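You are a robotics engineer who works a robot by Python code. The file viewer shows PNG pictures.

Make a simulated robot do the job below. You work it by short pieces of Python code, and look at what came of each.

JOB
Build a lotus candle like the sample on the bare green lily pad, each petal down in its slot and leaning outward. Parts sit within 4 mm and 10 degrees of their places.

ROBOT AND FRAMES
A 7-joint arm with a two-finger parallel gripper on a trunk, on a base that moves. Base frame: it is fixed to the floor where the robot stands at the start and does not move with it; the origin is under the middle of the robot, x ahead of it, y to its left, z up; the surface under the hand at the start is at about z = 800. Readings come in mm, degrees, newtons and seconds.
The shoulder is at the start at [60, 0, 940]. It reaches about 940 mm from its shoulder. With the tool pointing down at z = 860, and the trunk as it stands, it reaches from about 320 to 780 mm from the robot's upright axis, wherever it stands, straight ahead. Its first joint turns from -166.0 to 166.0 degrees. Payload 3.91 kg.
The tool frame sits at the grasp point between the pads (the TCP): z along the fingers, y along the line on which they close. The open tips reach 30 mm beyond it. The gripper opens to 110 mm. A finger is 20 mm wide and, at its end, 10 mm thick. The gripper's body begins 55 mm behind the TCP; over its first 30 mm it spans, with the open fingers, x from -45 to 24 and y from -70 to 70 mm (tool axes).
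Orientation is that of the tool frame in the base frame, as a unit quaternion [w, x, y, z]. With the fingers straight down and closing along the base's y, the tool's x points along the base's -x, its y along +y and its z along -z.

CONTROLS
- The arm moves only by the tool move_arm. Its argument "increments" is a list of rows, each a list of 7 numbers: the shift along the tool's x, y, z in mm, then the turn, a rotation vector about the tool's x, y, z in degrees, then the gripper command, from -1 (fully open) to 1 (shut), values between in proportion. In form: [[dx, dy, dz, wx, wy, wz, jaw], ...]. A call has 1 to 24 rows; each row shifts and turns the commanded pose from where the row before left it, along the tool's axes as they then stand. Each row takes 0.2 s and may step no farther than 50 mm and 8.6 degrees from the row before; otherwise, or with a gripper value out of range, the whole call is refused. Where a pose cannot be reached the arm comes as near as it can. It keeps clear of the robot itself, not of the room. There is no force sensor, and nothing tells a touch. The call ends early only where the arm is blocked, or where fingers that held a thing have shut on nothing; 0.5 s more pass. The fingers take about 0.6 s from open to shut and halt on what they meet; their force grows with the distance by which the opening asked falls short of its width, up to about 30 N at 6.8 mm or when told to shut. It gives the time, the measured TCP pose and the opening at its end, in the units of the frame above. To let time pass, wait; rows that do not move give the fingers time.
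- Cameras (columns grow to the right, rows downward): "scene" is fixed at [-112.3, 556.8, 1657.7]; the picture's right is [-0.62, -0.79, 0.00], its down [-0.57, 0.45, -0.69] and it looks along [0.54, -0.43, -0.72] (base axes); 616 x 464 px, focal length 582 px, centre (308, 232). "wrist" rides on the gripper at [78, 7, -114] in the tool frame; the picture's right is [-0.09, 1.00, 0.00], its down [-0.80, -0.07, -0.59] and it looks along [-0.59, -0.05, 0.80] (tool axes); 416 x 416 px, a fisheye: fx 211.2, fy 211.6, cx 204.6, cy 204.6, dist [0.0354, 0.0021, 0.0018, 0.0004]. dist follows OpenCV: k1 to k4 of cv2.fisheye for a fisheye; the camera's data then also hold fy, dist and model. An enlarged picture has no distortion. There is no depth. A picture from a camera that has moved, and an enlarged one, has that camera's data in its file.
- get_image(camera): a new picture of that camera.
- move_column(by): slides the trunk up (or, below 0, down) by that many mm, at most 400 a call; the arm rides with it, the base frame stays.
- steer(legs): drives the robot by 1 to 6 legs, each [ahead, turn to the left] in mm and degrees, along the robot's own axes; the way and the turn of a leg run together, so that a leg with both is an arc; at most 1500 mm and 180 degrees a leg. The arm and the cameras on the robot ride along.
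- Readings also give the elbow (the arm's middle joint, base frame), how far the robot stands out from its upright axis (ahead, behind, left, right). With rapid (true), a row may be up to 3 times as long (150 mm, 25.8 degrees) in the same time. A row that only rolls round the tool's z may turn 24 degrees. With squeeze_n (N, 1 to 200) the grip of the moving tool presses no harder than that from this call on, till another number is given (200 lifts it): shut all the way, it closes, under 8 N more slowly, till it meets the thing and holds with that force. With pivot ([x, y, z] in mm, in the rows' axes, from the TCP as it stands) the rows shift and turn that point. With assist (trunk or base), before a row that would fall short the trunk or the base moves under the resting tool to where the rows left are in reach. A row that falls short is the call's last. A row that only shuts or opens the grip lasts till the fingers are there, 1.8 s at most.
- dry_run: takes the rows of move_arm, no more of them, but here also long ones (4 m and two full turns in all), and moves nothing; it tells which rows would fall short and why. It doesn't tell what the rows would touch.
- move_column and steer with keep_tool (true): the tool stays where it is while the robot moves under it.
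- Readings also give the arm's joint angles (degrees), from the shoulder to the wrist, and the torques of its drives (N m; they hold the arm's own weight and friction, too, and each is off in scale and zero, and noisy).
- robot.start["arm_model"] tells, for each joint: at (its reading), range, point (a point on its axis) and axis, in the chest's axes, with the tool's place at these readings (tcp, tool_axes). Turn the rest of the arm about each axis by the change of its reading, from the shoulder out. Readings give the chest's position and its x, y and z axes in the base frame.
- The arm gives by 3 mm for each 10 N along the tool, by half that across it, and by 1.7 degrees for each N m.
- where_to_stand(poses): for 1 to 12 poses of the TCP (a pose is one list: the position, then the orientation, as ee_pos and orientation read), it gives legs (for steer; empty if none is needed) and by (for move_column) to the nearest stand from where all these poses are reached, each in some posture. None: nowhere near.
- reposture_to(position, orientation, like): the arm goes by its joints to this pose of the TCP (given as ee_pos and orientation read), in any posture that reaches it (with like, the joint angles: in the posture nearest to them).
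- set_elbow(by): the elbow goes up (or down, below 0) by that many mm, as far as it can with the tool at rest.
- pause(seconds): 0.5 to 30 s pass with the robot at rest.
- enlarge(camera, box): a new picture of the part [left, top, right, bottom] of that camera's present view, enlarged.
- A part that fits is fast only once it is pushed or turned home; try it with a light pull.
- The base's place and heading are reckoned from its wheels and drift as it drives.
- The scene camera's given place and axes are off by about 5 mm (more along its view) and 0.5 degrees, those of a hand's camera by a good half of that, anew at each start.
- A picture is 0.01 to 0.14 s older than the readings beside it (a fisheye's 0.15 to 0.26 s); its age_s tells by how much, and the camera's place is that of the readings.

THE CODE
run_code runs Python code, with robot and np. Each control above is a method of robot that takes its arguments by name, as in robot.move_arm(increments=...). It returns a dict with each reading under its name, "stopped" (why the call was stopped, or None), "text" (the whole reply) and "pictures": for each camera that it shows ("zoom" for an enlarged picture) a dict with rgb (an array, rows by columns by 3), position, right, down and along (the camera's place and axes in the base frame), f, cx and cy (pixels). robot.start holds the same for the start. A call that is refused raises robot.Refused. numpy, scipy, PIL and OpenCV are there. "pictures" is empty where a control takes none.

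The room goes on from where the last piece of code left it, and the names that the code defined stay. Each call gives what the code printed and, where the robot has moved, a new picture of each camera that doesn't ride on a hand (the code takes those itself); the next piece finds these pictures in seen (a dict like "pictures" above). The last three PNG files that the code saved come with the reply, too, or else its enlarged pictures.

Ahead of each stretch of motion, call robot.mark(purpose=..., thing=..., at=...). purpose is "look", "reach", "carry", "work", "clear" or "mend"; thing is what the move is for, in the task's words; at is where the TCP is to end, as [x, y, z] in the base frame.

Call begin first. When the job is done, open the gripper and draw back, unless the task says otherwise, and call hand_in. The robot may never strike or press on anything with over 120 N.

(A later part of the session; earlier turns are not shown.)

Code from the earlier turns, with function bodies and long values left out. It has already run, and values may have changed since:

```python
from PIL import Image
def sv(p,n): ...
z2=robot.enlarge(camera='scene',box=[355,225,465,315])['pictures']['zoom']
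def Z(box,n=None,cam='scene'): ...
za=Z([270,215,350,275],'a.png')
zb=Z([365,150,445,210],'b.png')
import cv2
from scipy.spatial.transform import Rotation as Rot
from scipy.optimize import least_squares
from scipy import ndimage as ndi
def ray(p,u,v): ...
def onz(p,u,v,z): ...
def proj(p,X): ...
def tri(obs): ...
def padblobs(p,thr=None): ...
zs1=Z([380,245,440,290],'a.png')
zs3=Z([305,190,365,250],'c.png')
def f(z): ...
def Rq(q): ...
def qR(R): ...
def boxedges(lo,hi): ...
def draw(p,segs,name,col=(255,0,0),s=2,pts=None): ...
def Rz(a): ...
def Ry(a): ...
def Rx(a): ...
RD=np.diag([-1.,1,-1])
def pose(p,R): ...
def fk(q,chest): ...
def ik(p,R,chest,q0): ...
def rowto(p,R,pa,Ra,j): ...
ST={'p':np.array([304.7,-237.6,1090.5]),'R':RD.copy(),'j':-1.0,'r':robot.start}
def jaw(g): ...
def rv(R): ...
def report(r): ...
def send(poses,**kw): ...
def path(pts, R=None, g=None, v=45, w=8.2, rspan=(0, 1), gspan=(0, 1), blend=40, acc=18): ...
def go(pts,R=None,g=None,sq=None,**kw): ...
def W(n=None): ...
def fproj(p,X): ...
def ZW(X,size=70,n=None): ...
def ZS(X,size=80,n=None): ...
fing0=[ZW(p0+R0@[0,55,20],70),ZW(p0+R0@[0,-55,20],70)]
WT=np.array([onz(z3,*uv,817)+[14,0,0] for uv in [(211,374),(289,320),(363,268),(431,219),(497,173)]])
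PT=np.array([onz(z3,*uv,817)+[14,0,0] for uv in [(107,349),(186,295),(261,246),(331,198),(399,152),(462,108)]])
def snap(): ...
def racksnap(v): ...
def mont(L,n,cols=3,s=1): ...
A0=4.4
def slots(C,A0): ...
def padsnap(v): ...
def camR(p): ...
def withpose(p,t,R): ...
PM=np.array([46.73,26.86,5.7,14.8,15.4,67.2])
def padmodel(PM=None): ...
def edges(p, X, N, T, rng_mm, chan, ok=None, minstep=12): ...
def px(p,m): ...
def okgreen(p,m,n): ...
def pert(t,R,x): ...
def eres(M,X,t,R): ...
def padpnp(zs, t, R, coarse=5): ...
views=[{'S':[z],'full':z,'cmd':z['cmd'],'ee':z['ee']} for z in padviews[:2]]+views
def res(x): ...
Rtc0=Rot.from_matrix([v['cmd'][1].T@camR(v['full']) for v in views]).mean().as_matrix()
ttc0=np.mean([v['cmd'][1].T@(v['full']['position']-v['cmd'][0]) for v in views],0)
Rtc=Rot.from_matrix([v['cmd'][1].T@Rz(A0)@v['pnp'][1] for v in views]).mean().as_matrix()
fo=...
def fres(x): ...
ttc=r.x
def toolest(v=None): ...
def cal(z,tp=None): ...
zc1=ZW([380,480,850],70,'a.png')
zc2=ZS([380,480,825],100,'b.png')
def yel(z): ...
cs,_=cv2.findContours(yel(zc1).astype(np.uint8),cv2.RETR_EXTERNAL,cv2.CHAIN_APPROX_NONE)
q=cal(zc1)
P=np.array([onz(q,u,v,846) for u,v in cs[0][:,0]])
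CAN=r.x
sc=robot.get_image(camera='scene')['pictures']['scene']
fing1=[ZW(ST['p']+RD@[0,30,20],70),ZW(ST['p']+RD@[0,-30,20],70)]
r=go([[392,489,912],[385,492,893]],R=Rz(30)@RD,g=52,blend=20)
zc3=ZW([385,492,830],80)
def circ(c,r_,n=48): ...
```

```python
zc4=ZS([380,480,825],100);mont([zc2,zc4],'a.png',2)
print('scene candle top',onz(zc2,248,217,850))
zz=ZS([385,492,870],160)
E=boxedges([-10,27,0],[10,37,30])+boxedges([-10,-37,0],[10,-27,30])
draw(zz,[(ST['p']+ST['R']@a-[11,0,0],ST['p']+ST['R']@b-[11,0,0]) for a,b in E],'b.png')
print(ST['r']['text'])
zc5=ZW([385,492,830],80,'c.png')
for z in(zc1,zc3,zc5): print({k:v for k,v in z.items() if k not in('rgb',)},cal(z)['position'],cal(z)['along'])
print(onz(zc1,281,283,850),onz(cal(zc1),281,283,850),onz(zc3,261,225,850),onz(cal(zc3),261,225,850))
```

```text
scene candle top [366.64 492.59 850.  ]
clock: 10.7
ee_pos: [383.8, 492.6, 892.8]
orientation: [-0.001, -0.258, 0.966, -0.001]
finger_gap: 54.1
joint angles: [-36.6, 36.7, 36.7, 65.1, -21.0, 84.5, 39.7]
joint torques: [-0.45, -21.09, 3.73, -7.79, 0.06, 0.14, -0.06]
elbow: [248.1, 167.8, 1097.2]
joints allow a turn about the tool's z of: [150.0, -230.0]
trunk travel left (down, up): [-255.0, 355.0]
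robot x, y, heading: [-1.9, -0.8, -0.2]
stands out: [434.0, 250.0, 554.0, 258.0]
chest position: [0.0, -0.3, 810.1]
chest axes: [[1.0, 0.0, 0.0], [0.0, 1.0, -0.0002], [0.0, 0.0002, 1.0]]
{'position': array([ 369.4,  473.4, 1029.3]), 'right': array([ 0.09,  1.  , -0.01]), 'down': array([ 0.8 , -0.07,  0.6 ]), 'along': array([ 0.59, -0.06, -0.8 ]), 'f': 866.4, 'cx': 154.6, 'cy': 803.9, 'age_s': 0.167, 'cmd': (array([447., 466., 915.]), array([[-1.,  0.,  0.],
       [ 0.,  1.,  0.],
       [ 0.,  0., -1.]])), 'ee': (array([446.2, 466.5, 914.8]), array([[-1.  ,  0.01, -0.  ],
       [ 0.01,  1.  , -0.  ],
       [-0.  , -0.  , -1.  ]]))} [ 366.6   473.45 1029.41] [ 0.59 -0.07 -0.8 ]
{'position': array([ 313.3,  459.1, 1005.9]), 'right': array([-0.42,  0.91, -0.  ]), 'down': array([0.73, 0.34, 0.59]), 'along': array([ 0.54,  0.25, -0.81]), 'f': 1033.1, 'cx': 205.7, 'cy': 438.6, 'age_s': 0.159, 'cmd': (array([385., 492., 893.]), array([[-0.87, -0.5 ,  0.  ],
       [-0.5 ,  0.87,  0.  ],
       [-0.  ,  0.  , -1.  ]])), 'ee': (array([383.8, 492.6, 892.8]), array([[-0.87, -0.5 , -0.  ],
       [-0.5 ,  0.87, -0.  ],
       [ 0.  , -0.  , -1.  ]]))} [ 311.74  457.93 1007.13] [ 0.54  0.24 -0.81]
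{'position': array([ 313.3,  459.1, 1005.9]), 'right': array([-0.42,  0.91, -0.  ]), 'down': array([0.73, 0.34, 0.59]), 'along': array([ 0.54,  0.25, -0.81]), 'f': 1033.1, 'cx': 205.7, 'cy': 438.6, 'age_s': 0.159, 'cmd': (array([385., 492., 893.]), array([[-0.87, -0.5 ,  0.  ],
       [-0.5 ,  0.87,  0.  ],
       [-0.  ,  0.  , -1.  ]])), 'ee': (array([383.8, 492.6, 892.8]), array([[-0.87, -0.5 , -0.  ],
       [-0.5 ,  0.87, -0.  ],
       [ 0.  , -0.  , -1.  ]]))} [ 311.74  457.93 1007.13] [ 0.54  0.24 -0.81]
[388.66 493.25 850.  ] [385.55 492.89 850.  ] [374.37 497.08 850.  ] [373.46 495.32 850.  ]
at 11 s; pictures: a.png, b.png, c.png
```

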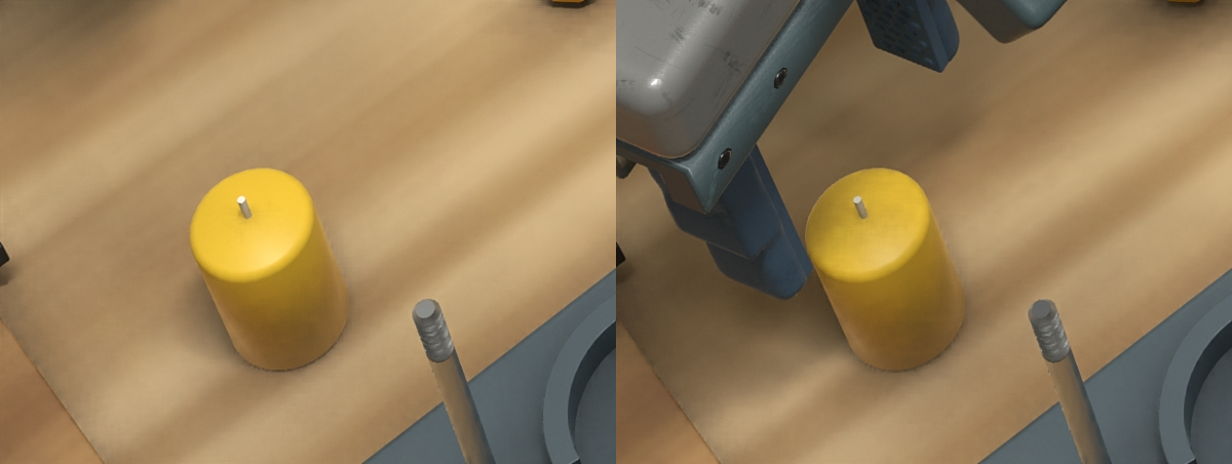

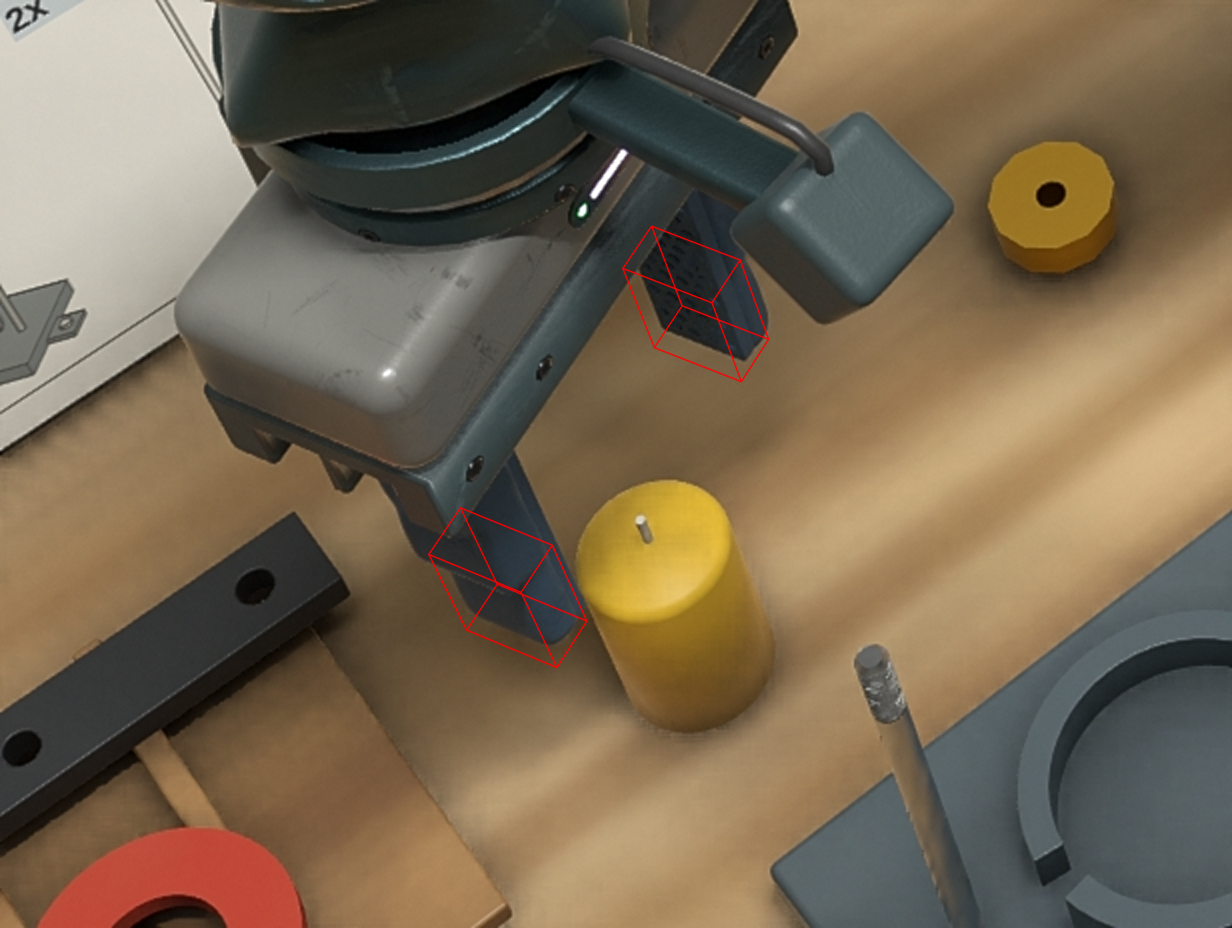

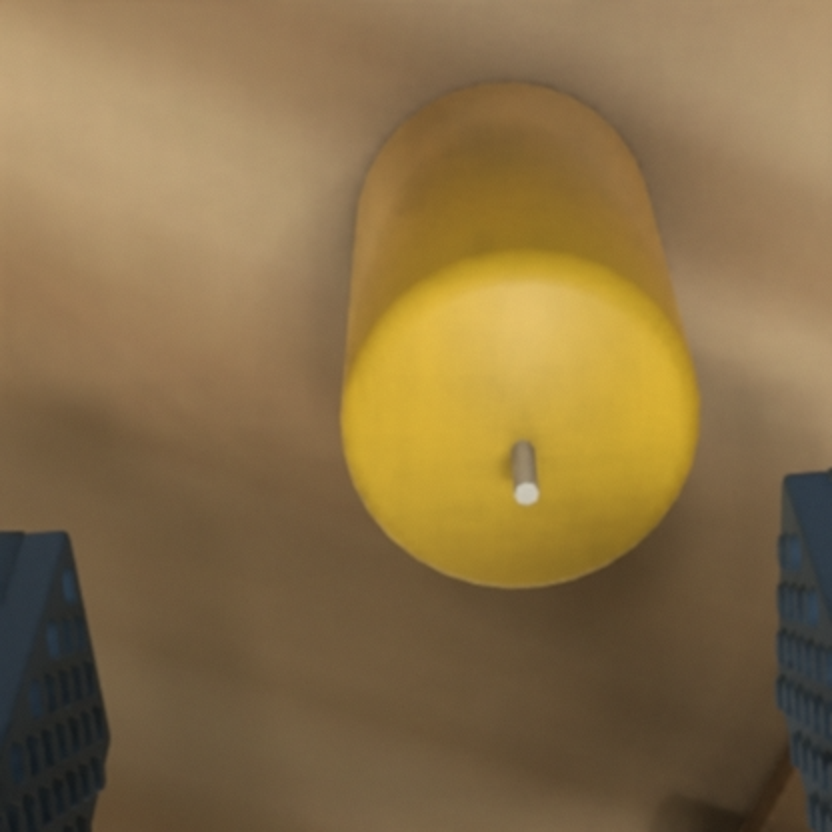

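```python
def fray(p,u,v):
    a=np.array([(u-204.6)/211.2,(v-204.6)/211.6]);td=np.linalg.norm(a);th=td
    for _ in range(20): th=td/(1+0.0354*th**2+0.0021*th**4+0.0018*th**6+0.0004*th**8)
    a=a/td*np.sin(th);return p['position'],p['right']*a[0]+p['down']*a[1]+p['along']*np.cos(th)
def fonz(p,u,v,z):
    o,d=fray(p,u,v);return o+d*(z-o[2])/d[2]
print('nut',fonz(cal(zc1),131,127,812),fonz(cal(zc3),100,142.7,812))
print('wick',fonz(cal(zc1),232.5,90,857),fonz(cal(zc3),215.5,164.5,857))
print('ring',fonz(cal(zc1),334.5,76.5,820),fonz(cal(zc3),301,187,820))
print('plate corner',fonz(cal(zc1),236,22,810),fonz(cal(zc3),249,99,810))
print('plate corner',fonz(cal(zc1),100,54,810),fonz(cal(zc3),105,56,810))
z=ZS([447,467,860],160);print('tips before',onz(z,309,198,885),'nut scene',onz(z,537,228,812))
print('tips now',onz(zz,305,237,863))
im=draw(sc,[(np.array([447,466,915])+RD@a-[11,0,0],np.array([447,466,915])+RD@b-[11,0,0]) for a,b in boxedges([-10,30,0],[10,40,30])+boxedges([-10,-40,0],[10,-30,30])],None,s=6)
Image.fromarray(im[290*6:440*6,60*6:230*6]).save('a.png')
mont(fing1,'b.png',2,1.5)
```

```text
nut [415.57 387.49 812.  ] [415.4  385.91 812.  ]
wick [385.29 492.1  857.  ] [373.17 494.64 857.  ]
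ring [373.5 602.6 820. ] [370.55 600.43 820.  ]
plate corner [322.96 505.3  810.  ] [319.03 504.48 810.  ]
plate corner [331.7  370.29 810.  ] [331.13 367.9  810.  ]
tips before [432.06 463.19 885.  ] nut scene [408.94 383.67 812.  ]
tips now [376.34 493.01 863.  ]
at 11 s; pictures: a.png, b.png
```

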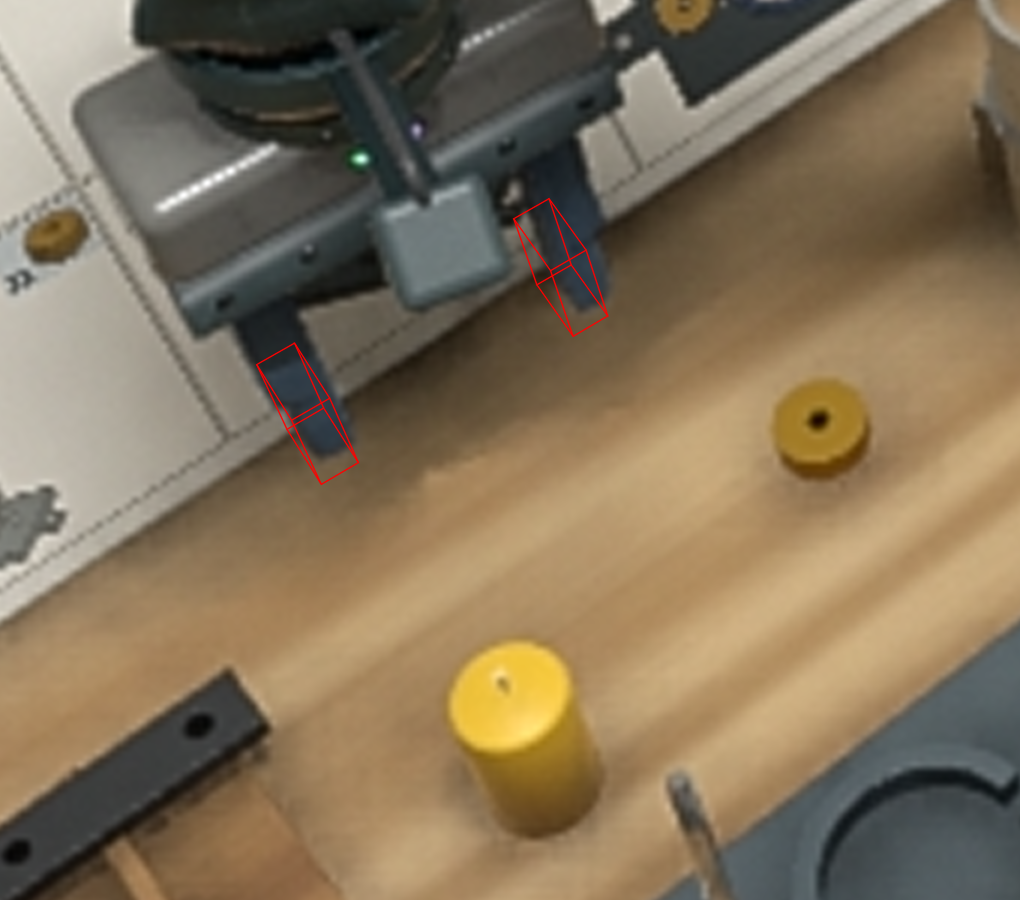

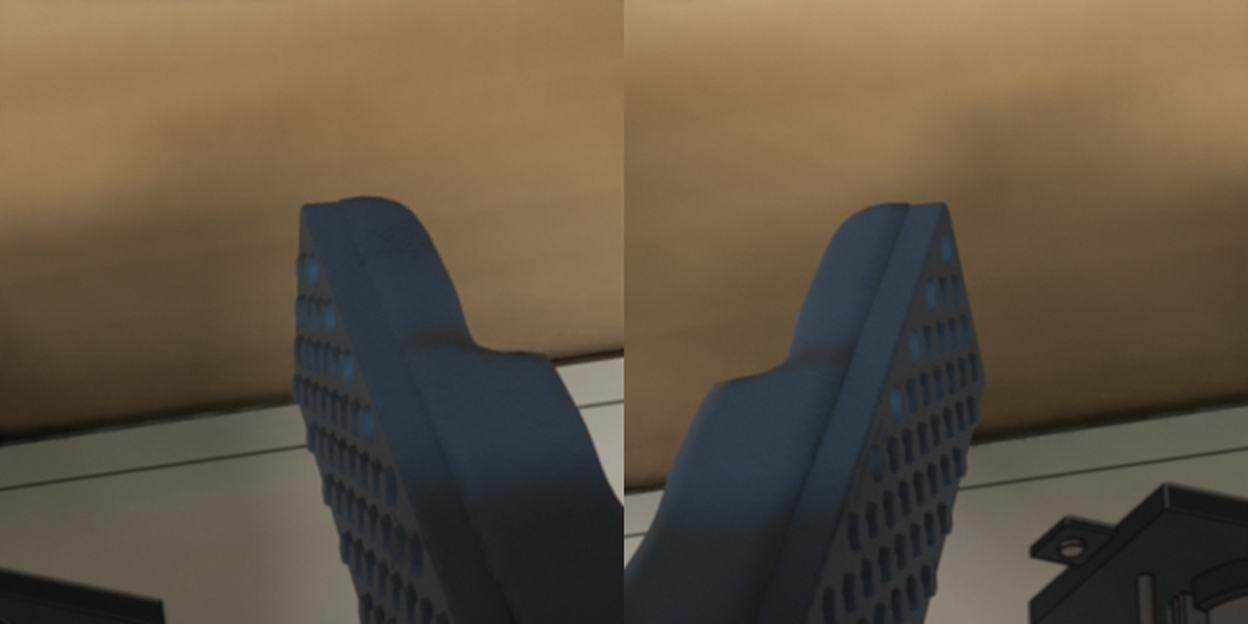

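```python
o,d=fray(cal(zc3),321.3,19.7);o2,d2=ray(zz,436,328);o2=o2+[8.5,0,0]
t=np.linalg.lstsq(np.stack([d,-d2],1),o2-o,rcond=None)[0];post=o+t[0]*d;print('post top',post)
def hold(n=1,g=None): return [(ST['p'],ST['R'],ST['j'] if g is None else jaw(g))]*n
if post[2]<945:
    robot.mark(purpose='reach',thing='yellow candle',at=[373.8,495,858])
    r=go([[373.8,495,885],[373.8,495,858]],g=46,blend=10,v=25,acc=12)
    zc6=ZW([373.8,495,830],80)
    draw(cal(zc6),circ([373.5,495.3,800],15)+circ([373.5,495.3,848],15),'a.png')
```

```text
post top [279.84 481.16 940.57]
t 11.9 pos [375.9, 495.2, 856.9] err [ 2.1  0.2 -1.1] rot err [-0.11 -0.03  0.02] gap 45.7 stop None
   q [-36.6, 36.9, 36.2, 70.9, -21.2, 78.9, 41.2] tau [-0.15, -21.4, 3.75, -7.79, 0.06, 0.14, -0.07] chest [0.0, -0.3, 810.1]
at 12 s; pictures: scene, a.png
```

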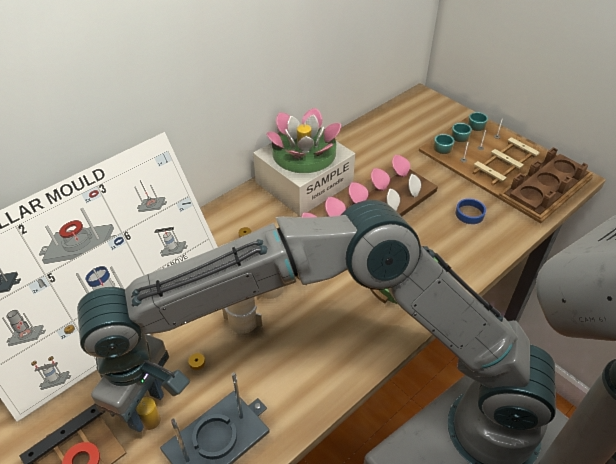

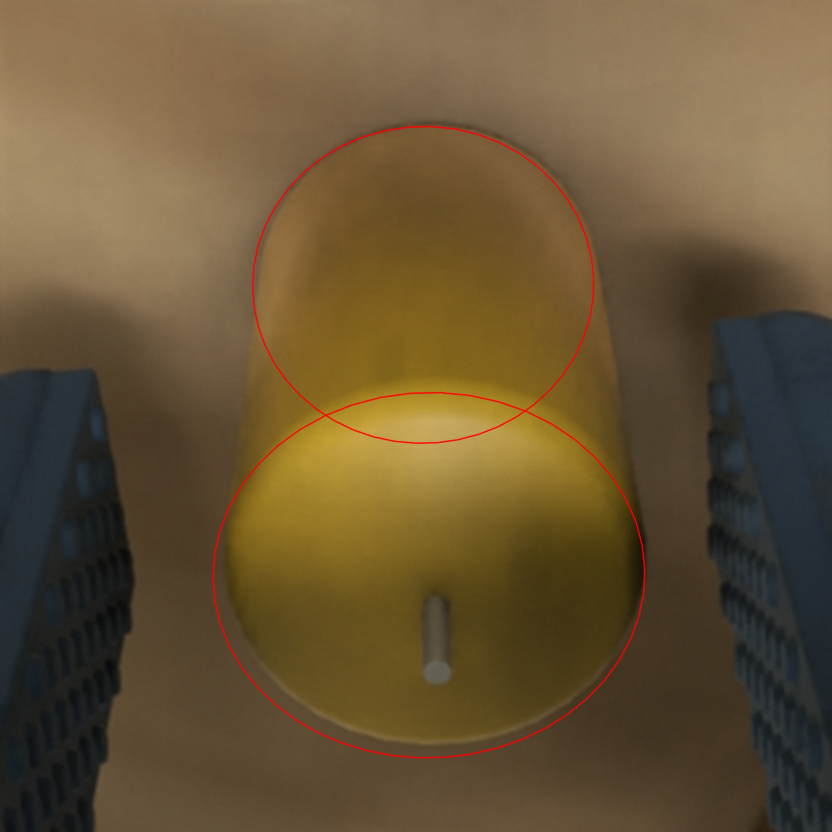

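```python
r=send(hold(1,0),squeeze_n=20)
zc7=ZW([373.8,495,830],80)
robot.mark(purpose='carry',thing='yellow candle',at=[337.5,-24,870])
C=np.array([337.5,-24,821.6])
if r['finger_gap']>20:
    P_=path([[373.8,495,950],[345,30,950],[337.5,-24,915],[337.5,-24,890]],blend=50)
    r=send(P_+[P_[-1]])
    v=snap();padsnap(v);w=W('a.png');zc8=ZW(ST['p']-[0,0,45],80,'b.png');ZS(C+[0,0,20],100,'c.png')
```

```text
t 13.0 pos [375.4, 495.3, 857.0] err [ 1.6  0.3 -1. ] rot err [-0.11 -0.03  0.02] gap 28.5 stop None
   q [-36.6, 36.8, 36.2, 70.9, -21.2, 78.9, 41.3] tau [-0.05, -21.13, 3.55, -7.6, 0.12, 0.04, -0.03] chest [0.0, -0.3, 810.1]
t 16.9 pos [337.4, -24.1, 891.3] err [-0.1 -0.1  1.3] rot err [-0.11 -0.03  0.02] gap 28.5 stop None
   q [8.9, -15.1, 3.2, 126.2, 0.7, 68.9, -36.1] tau [-0.83, -4.93, 0.49, -7.81, 0.12, 0.04, -0.03] chest [0.0, -0.5, 810.0]
at 17 s; pictures: scene, a.png, b.png, c.png
```

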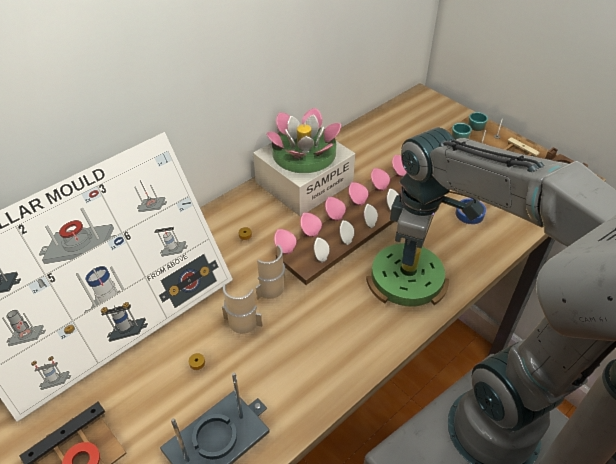

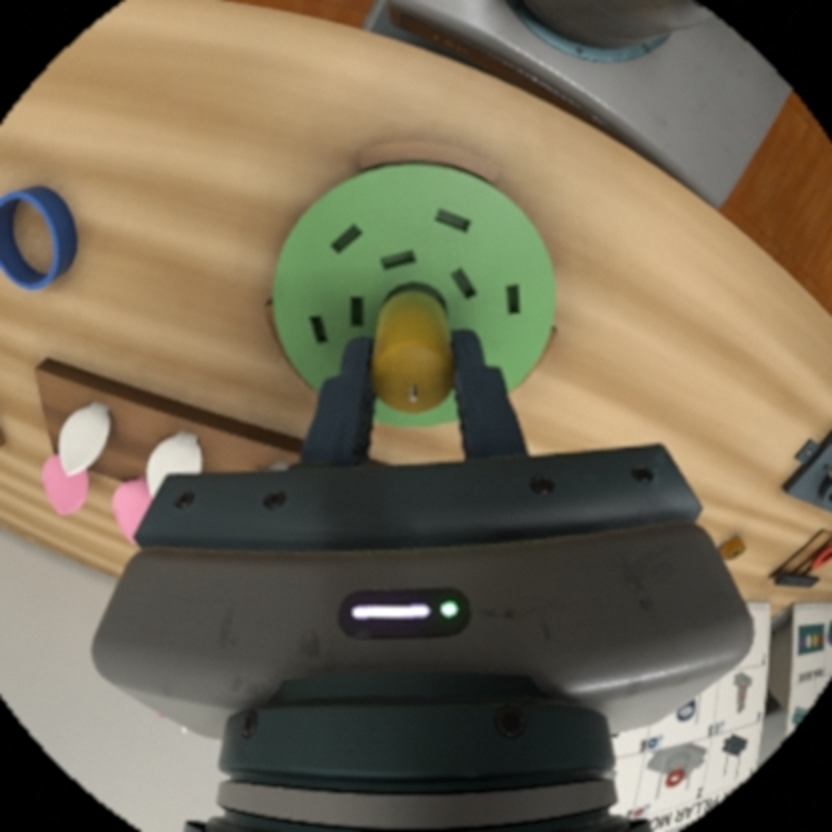

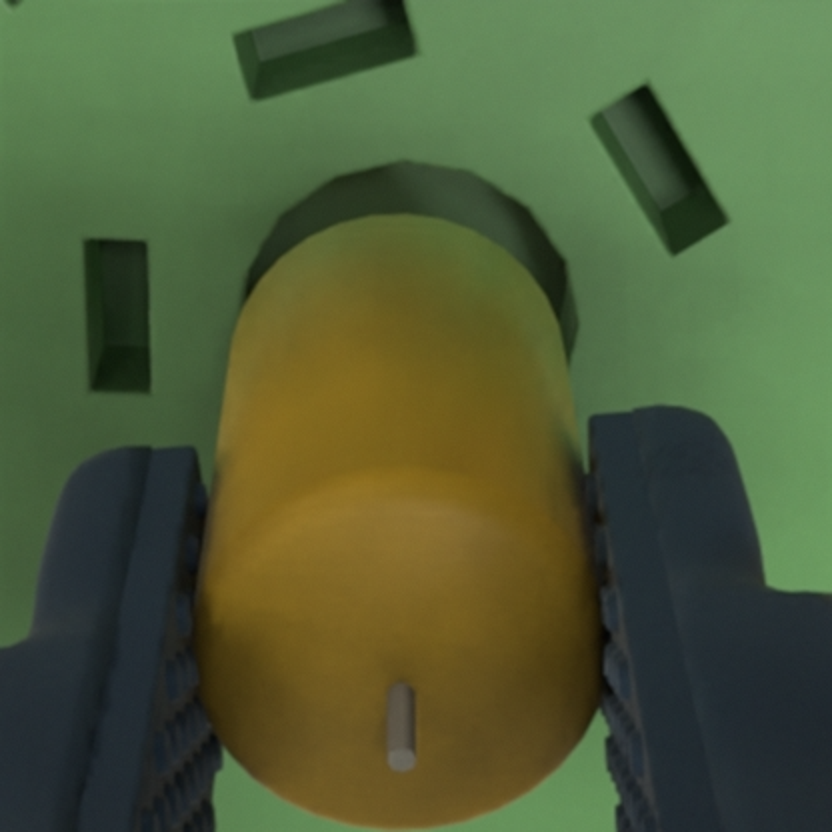

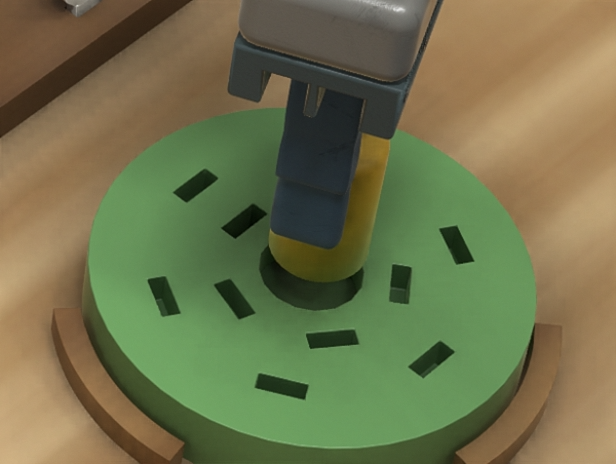

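```python
def fitview(v):
    p,R=toolest(v);t=Rz(-A0)@(p+R@ttc-C);Rc=Rz(-A0)@R@Rtc
    t,Rc,M,r=padpnp(v['S'],t,Rc,coarse=3);v['M']=M;v['pnp']=(t,Rc)
    Rt=Rz(A0)@Rc@Rtc.T;pt=Rz(A0)@t+C-Rt@ttc;v['tool']=(pt,Rt)
    print('pnp n',len(r.fun),'mad',np.median(np.abs(r.fun)).round(3),'tool-cmd',pt-v['cmd'][0],'tool-ee',pt-v['ee'][0],'rot-cmd',rv(Rt@v['cmd'][1].T),'rot-ee',rv(Rt@v['ee'][1].T))
fitview(v)
# scene camera in the pad frame
sc0=robot.start['pictures']['scene']
ts=Rz(-A0)@(sc0['position']-onz(z2,300,230.5,820));Rs=Rz(-A0)@camR(sc0)
ts,Rs,M,r=padpnp([z2,zs1],ts,Rs,coarse=2);print(len(r.fun),np.median(np.abs(r.fun)),Rz(A0)@ts+C,rv(Rz(A0)@Rs@camR(sc0).T))
zs=ZS(C+[0,0,15],50)
qw=withpose(zc8,*v['pnp']);qs=withpose(zs,ts,Rs)
def yg(z): im=z['rgb'].astype(float);return -im[...,0]
x=np.array([0,0,11,14.7])
for rng in (2.5,1,0.6):
    M=[]
    for q in(qw,qs):
        a0=np.arctan2(q['position'][1],q['position'][0]);a=a0+np.radians(np.linspace(-60,60,40));N=np.stack([np.cos(a),np.sin(a),0*a],1)
        E=edges(q,x[:3]+x[3]*N,N,np.cross(N,[0,0,1]),rng,yg(q));M.append((q,N,E))
    def res(x): return np.concatenate([((proj(q,x[:3]+x[3]*N[E[:,0].astype(int)])-E[:,1:3])*E[:,3:5]).sum(1)/E[:,5] for q,N,E in M])
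    r=least_squares(res,x,loss='cauchy',f_scale=0.1);x=r.x;print(x,len(r.fun),np.median(np.abs(r.fun)))
draw(qw,circ(x[:3],x[3])+circ([0,0,0],15.5),'a.png');draw(qs,circ(x[:3],x[3])+circ([0,0,0],15.5),'b.png')
```

```text
pnp n 259 mad 0.032 tool-cmd [ 0.78 -0.05  1.13] tool-ee [ 0.88  0.05 -0.17] rot-cmd [-0.37  0.05  0.09] rot-ee [-0.26  0.08  0.08]
390 0.06357294895430636 [-101.28  561.65 1657.23] [-0.09 -0.03 -0.02]
[-0.09 -0.99 11.57 14.95] 80 0.02230644341228863
[-0.12 -0.99 11.57 14.96] 80 0.021687955994234932
[-0.12 -0.99 11.57 14.96] 80 0.02151641801868085
at 17 s; pictures: a.png, b.png
```

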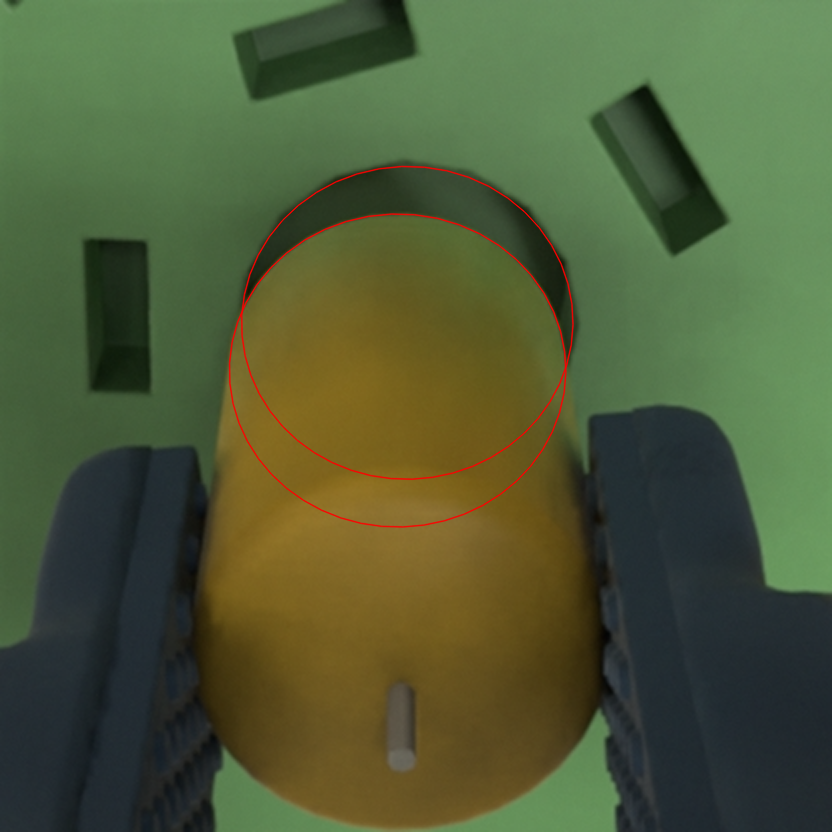

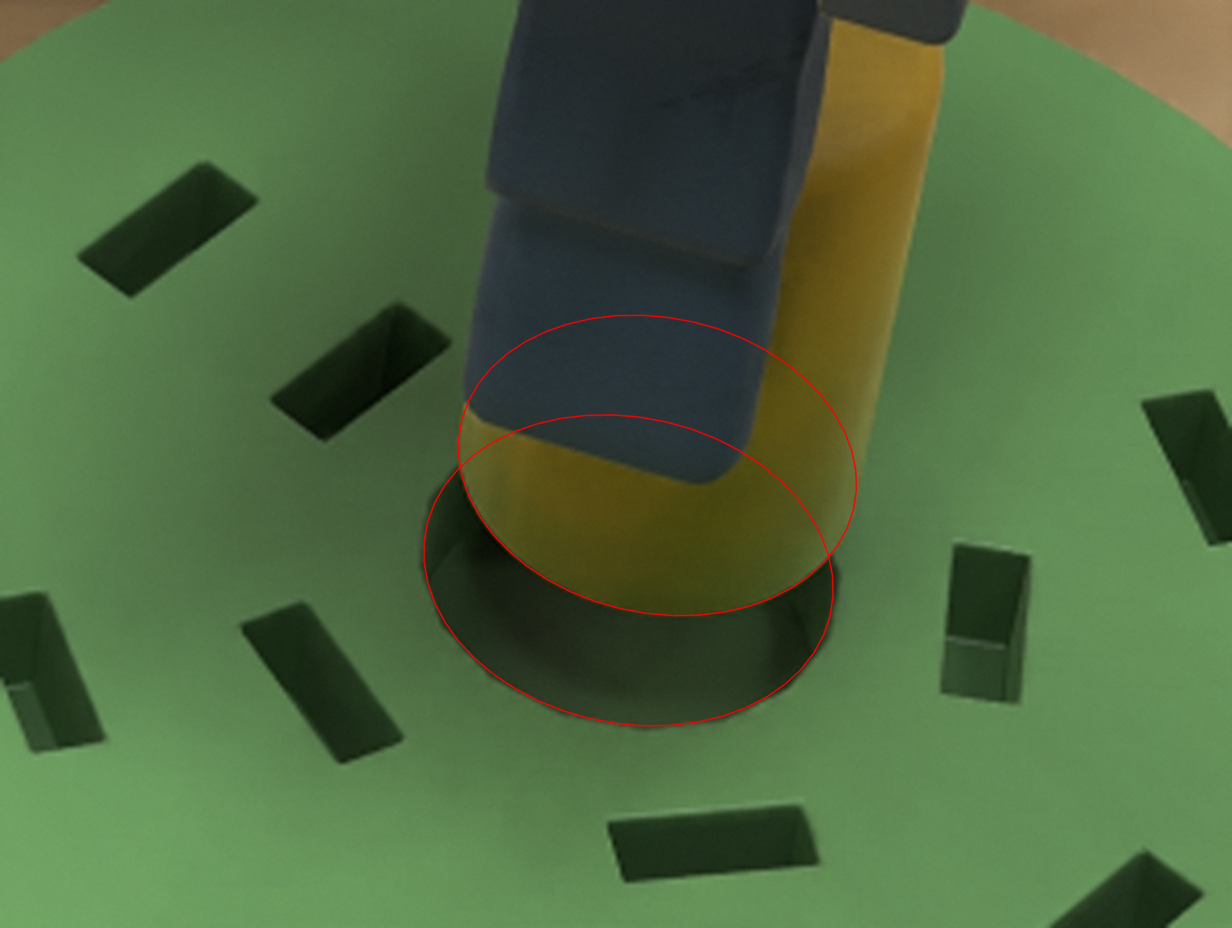

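```python
cb=v['pnp'][1].T@(x[:3]-v['pnp'][0])
def step(d,R=None,g=None,v=12,acc=8,extra=0,**kw):
    P_=path([ST['p']+np.array(d)],R,g,v=v,acc=acc);return send(P_+[P_[-1]]*extra,**kw)
r=step(Rz(A0)@([0,0,2.5]-x[:3]))
v=snap();padsnap(v);fitview(v);e=v['pnp'][0]+v['pnp'][1]@cb;print('candle bottom',e)
if np.hypot(*e[:2])<0.45:
    r=step(Rz(A0)@([0,0,-10.3]-e),v=6,acc=6)
    v=snap();padsnap(v);fitview(v);e=v['pnp'][0]+v['pnp'][1]@cb;print('candle bottom',e)
ZW(ST['p']-[0,0,45],80,'a.png');ZS(C+[0,0,15],80,'b.png')
```

```text
t 17.8 pos [338.4, -23.3, 881.9] err [ 0.86 -0.3   0.97] rot err [-0.11 -0.03  0.02] gap 28.5 stop None
   q [8.8, -14.5, 3.5, 127.3, 0.8, 67.2, -35.7] tau [0.13, -5.09, -0.01, -7.83, 0.09, 0.04, -0.09] chest [0.0, -0.4, 810.0]
pnp n 241 mad 0.036 tool-cmd [2.09 0.75 0.22] tool-ee [ 1.23  1.05 -0.75] rot-cmd [-0.32  0.07  0.06] rot-ee [-0.21  0.1   0.04]
candle bottom [1.35 0.76 1.59]
at 18 s; pictures: scene, a.png, b.png
```

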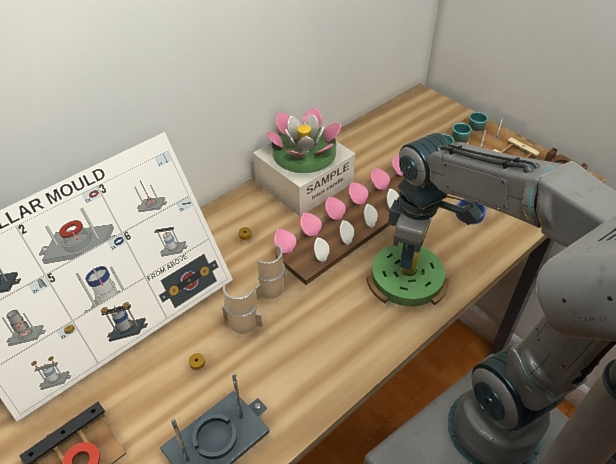

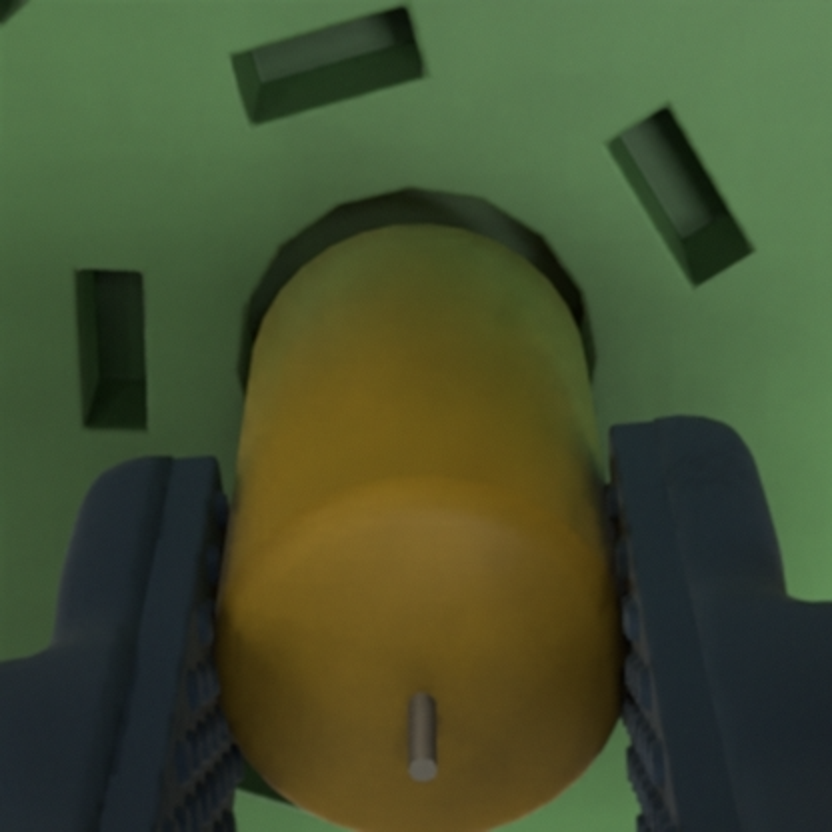

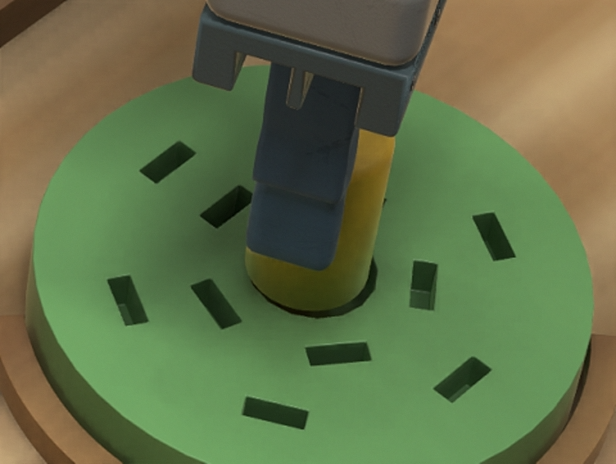

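```python
def candfit(qs_,x0):
    x=np.array(x0,float)
    for rng in (2,1,0.6):
        M=[]
        for q in qs_:
            a0=np.arctan2(q['position'][1],q['position'][0]);a=a0+np.radians(np.linspace(-60,60,40));N=np.stack([np.cos(a),np.sin(a),0*a],1)
            E=edges(q,x+14.96*N,N,np.cross(N,[0,0,1]),rng,yg(q));M.append((q,N,E))
        def res(y): return np.concatenate([((proj(q,np.r_[y,x[2]]+14.96*N[E[:,0].astype(int)])-E[:,1:3])*E[:,3:5]).sum(1)/E[:,5] for q,N,E in M])
        r=least_squares(res,x[:2],loss='cauchy',f_scale=0.1);x[:2]=r.x
    return x
print(candfit([withpose(ZS(C+[0,0,15],50),ts,Rs)],e))
v=snap();padsnap(v);fitview(v);e=v['pnp'][0]+v['pnp'][1]@cb;print('candle bottom',e)
print(candfit([withpose(ZW(ST['p']-[0,0,45],80),*v['pnp'])],e))
for v_ in views[2:]:
    p_,R_,_=fk(np.array(v_['q']),np.array([0,0,810.]));print(p_-v_['cmd'][0],v_['ee'][0]-v_['cmd'][0],v_['full']['position']-v_['cmd'][1]@ttc0-v_['cmd'][0],Rz(A0)@v_['pnp'][0]+C-Rz(A0)@v_['pnp'][1]@Rtc.T@ttc-v_['cmd'][0])
```

```text
[1.08 0.98 1.59]
pnp n 242 mad 0.038 tool-cmd [2.1  0.76 0.23] tool-ee [ 1.23  1.06 -0.74] rot-cmd [-0.33  0.08  0.06] rot-ee [-0.22  0.11  0.04]
candle bottom [1.35 0.76 1.6 ]
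[1.37 0.79 1.6 ]
[ 0.32 -0.9   0.71] [ 0.5 -1.1 -1.2] [ 1.1  -0.43  0.17] [ 0.28 -1.39  0.03]
[-0.6  -0.21 -0.51] [-0.9  0.8  0.1] [-0.7  -0.52 -0.12] [ 0.26  0.45 -0.29]
[-0.87 -0.65  0.89] [-0.1 -0.1  1.3] [-0.86 -2.21  2.38] [ 0.78 -0.05  1.13]
[0.38 0.39 0.52] [ 0.86 -0.3   0.97] [ 0.2  -0.41  0.85] [2.09 0.75 0.22]
[0.38 0.39 0.52] [ 0.86 -0.3   0.97] [ 0.2  -0.41  0.85] [2.1  0.76 0.23]
at 18 s; pictures: 257_zoom.png, 259_zoom.png, 261_zoom.png
```

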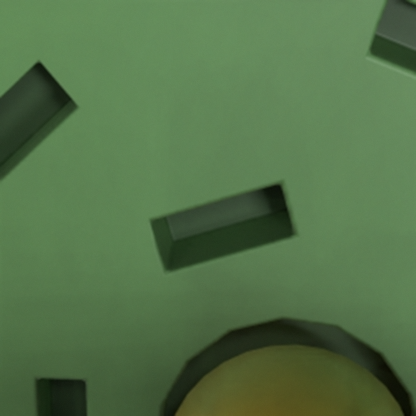

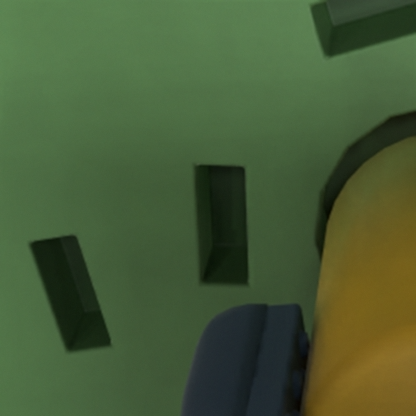

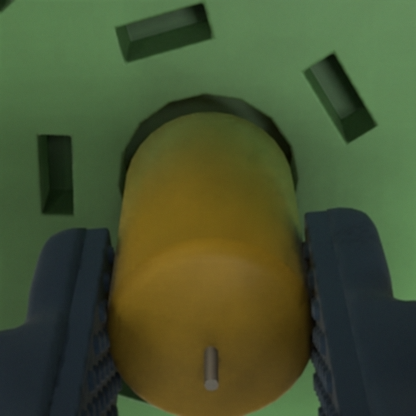

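```python
r=step(Rz(A0)@[-1.25,-0.8,0],extra=1)
v=snap();padsnap(v);fitview(v);e=v['pnp'][0]+v['pnp'][1]@cb;print('candle bottom',e,candfit([withpose(ZS(C+[0,0,15],50),ts,Rs)],e))
if np.hypot(*e[:2])<0.5:
    r=step(Rz(A0)@([0,0,-10.3]-e*[0.5,0.5,1]),v=5,acc=3)
    v=snap();padsnap(v);fitview(v);e=v['pnp'][0]+v['pnp'][1]@cb;print('candle bottom',e)
ZW(ST['p']-[0,0,45],80,'a.png');ZS(C+[0,0,15],80,'b.png')
```

```text
t 18.2 pos [335.2, -22.9, 881.6] err [-1.15  0.99  0.67] rot err [-0.11 -0.03  0.02] gap 28.5 stop None
   q [8.8, -14.6, 3.4, 127.5, 0.8, 67.1, -35.9] tau [0.46, -5.08, -0.22, -7.83, -0.07, 0.02, -0.09] chest [0.0, -0.4, 810.0]
pnp n 244 mad 0.037 tool-cmd [2.36 1.1  0.04] tool-ee [ 3.51  0.1  -0.63] rot-cmd [-0.4   0.04  0.07] rot-ee [-0.29  0.07  0.05]
candle bottom [0.42 0.21 1.42] [0.16 0.18 1.42]
t 19.2 pos [336.3, -23.5, 869.3] err [0.15 0.51 0.09] rot err [-0.11 -0.03  0.02] gap 28.5 stop None
   q [8.8, -14.1, 3.2, 128.9, 0.8, 65.2, -36.0] tau [-0.77, -3.12, 0.58, -6.67, -0.02, 0.09, -0.01] chest [-0.1, -0.4, 810.0]
pnp n 228 mad 0.033 tool-cmd [1.91 0.43 1.38] tool-ee [ 1.76 -0.08  1.29] rot-cmd [-0.41  0.07  0.06] rot-ee [-0.3   0.1   0.05]
candle bottom [-0.32 -0.54 -8.96]
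at 19 s; pictures: scene, a.png, b.png
```

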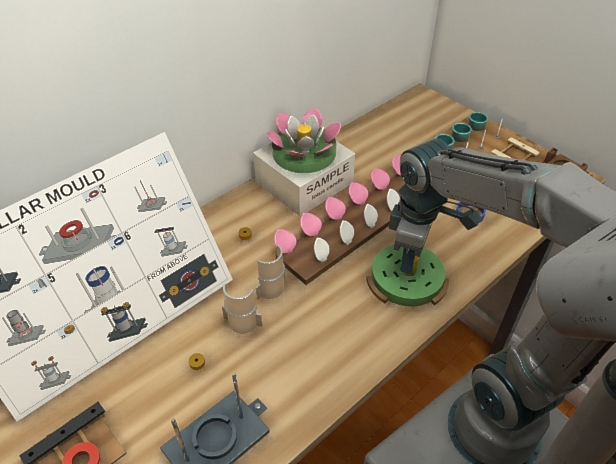

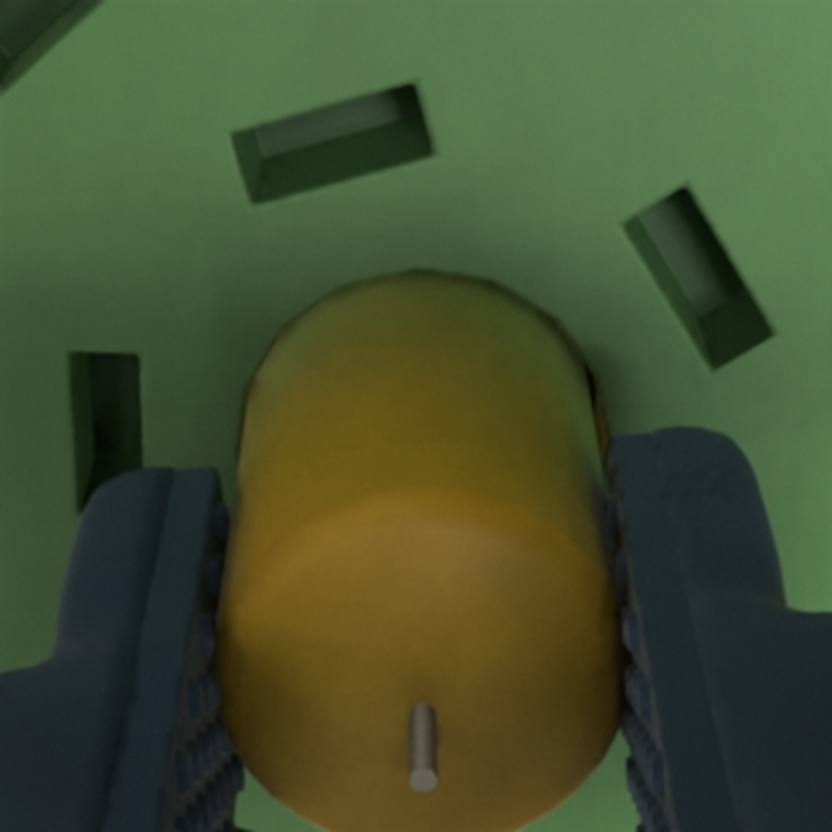

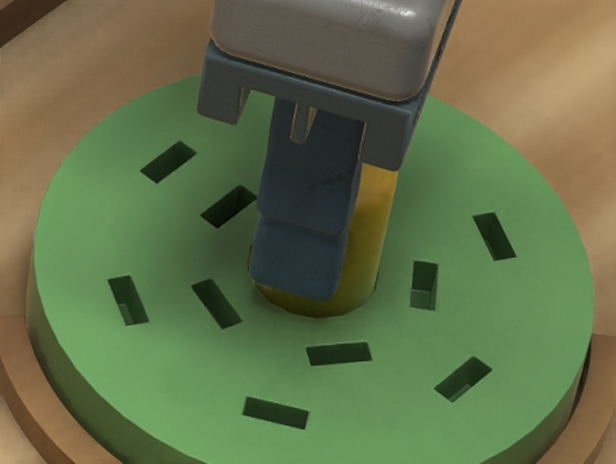

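```python
def SB(z): return withpose(z,Rz(A0)@ts+C,Rz(A0)@Rs)
def VB(z,v): return withpose(z,Rz(A0)@v['pnp'][0]+C,Rz(A0)@v['pnp'][1])
def depth(q,top,bot):
    X=onz(q,*top,0);return least_squares(lambda d:proj(q,X-[0,0,d[0]])[0]-bot,[10]).x
q=withpose(zs1,ts,Rs);print('socket depth',depth(q,(286,190),(280,228)),'slot depth',depth(withpose(zs,ts,Rs),(477,272),(472,320)))
v2,v3=views[2],views[3]
obs={('W',2,2):[(139,157),(212,147)],('W',3,2):[(167,139),(244,126)],('W',4,2):[(211,145),(281,134)],('P',3,2):[(154,105),(224,95)],('P',4,2):[(186,98),(255,88)],('P',5,2):[(206,101),(268,93)],
('W',0,3):[(154,135),(233,122)],('W',1,3):[(198,140),(273,127)],('W',2,3):[(233,154),(295,144)],('P',0,3):[(149,102),(220,92)],('P',1,3):[(169,94),(241,83)],('P',2,3):[(196,101),(260,92)]}
for i in(0,1): print(tri([(VB(v2['W'][2],v2),*obs[('W',2,2)][i]),(VB(v3['W'][2],v3),*obs[('W',2,3)][i])]))
ZR=np.mean([tri([(VB(v2['W'][2],v2),*obs[('W',2,2)][i]),(VB(v3['W'][2],v3),*obs[('W',2,3)][i])])[0][2] for i in(0,1)])
for (k,i,n),uv in obs.items():
    a,b=[onz(VB(views[n][k][i],views[n]),*u,ZR) for u in uv]
    c=(a+b)/2+Rz(4.4)@[3,0,0];print(k,i,c,np.linalg.norm(a-b).round(2))
    (WT if k=='W' else PT)[i]=c
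print('yaw',np.degrees(np.arctan2(*(np.array([-1,1])*(PT[0]-PT[5])[:2]))),np.degrees(np.arctan2(*(np.array([-1,1])*(WT[0]-WT[4])[:2]))))
for k,i,n,uv,z,uvs in [('W',0,3,(227,357),za,(366,176)),('W',4,2,(236,365),zb,(360,187)),('W',3,2,(232,367),zb,(193,299)),('P',0,3,(222,344),za,(57,112)),('P',1,3,(237,344),zs3,(63,177)),('P',2,3,(249,335),zs3,(254,56))]:
    X,e_=tri([(VB(views[n][k][i],views[n]),*uv),(SB(z),*uvs)]);print(k,i,Rz(-4.4)@(X-(WT if k=='W' else PT)[i]),np.round(e_,2))
mont([v2['P'][0],v2['P'][1],v2['W'][0],v3['P'][4],v3['P'][5],v3['W'][4]],'a.png')
```

```text
socket depth [10.73] slot depth [11.12]
(array([468.02, -61.34, 813.73]), [0.36747075691512415, 0.3674707569151926])
(array([467.08, -46.44, 813.68]), [0.2178416809142344, 0.21784168091419442])
W 2 [470.23 -53.69 813.71] 14.92
W 3 [ 475.45 -121.65  813.71] 14.8
W 4 [ 480.92 -189.18  813.71] 14.64
P 3 [532.9  -83.15 813.71] 15.01
P 4 [ 538.17 -151.    813.71] 14.99
P 5 [ 543.51 -218.53  813.71] 15.02
W 0 [460.21  82.05 813.71] 14.93
W 1 [465.57  14.36 813.71] 14.98
W 2 [470.86 -53.72 813.71] 15.0
P 0 [517.45 120.54 813.71] 14.9
P 1 [522.85  52.57 813.71] 15.0
P 2 [528.19 -15.08 813.71] 14.69
yaw 4.394557186521362 4.36468673365245
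W 0 [17.99 -0.39 48.6 ] [0.45 0.45]
W 4 [18.36 -0.24 48.35] [0.33 0.33]
W 3 [18.79 -0.37 48.07] [0.19 0.19]
P 0 [34.52 -0.2  36.56] [0.25 0.25]
P 1 [34.31  0.24 36.62] [0.2 0.2]
P 2 [33.6   0.48 37.4 ] [0.35 0.35]
at 19 s; pictures: a.png
```

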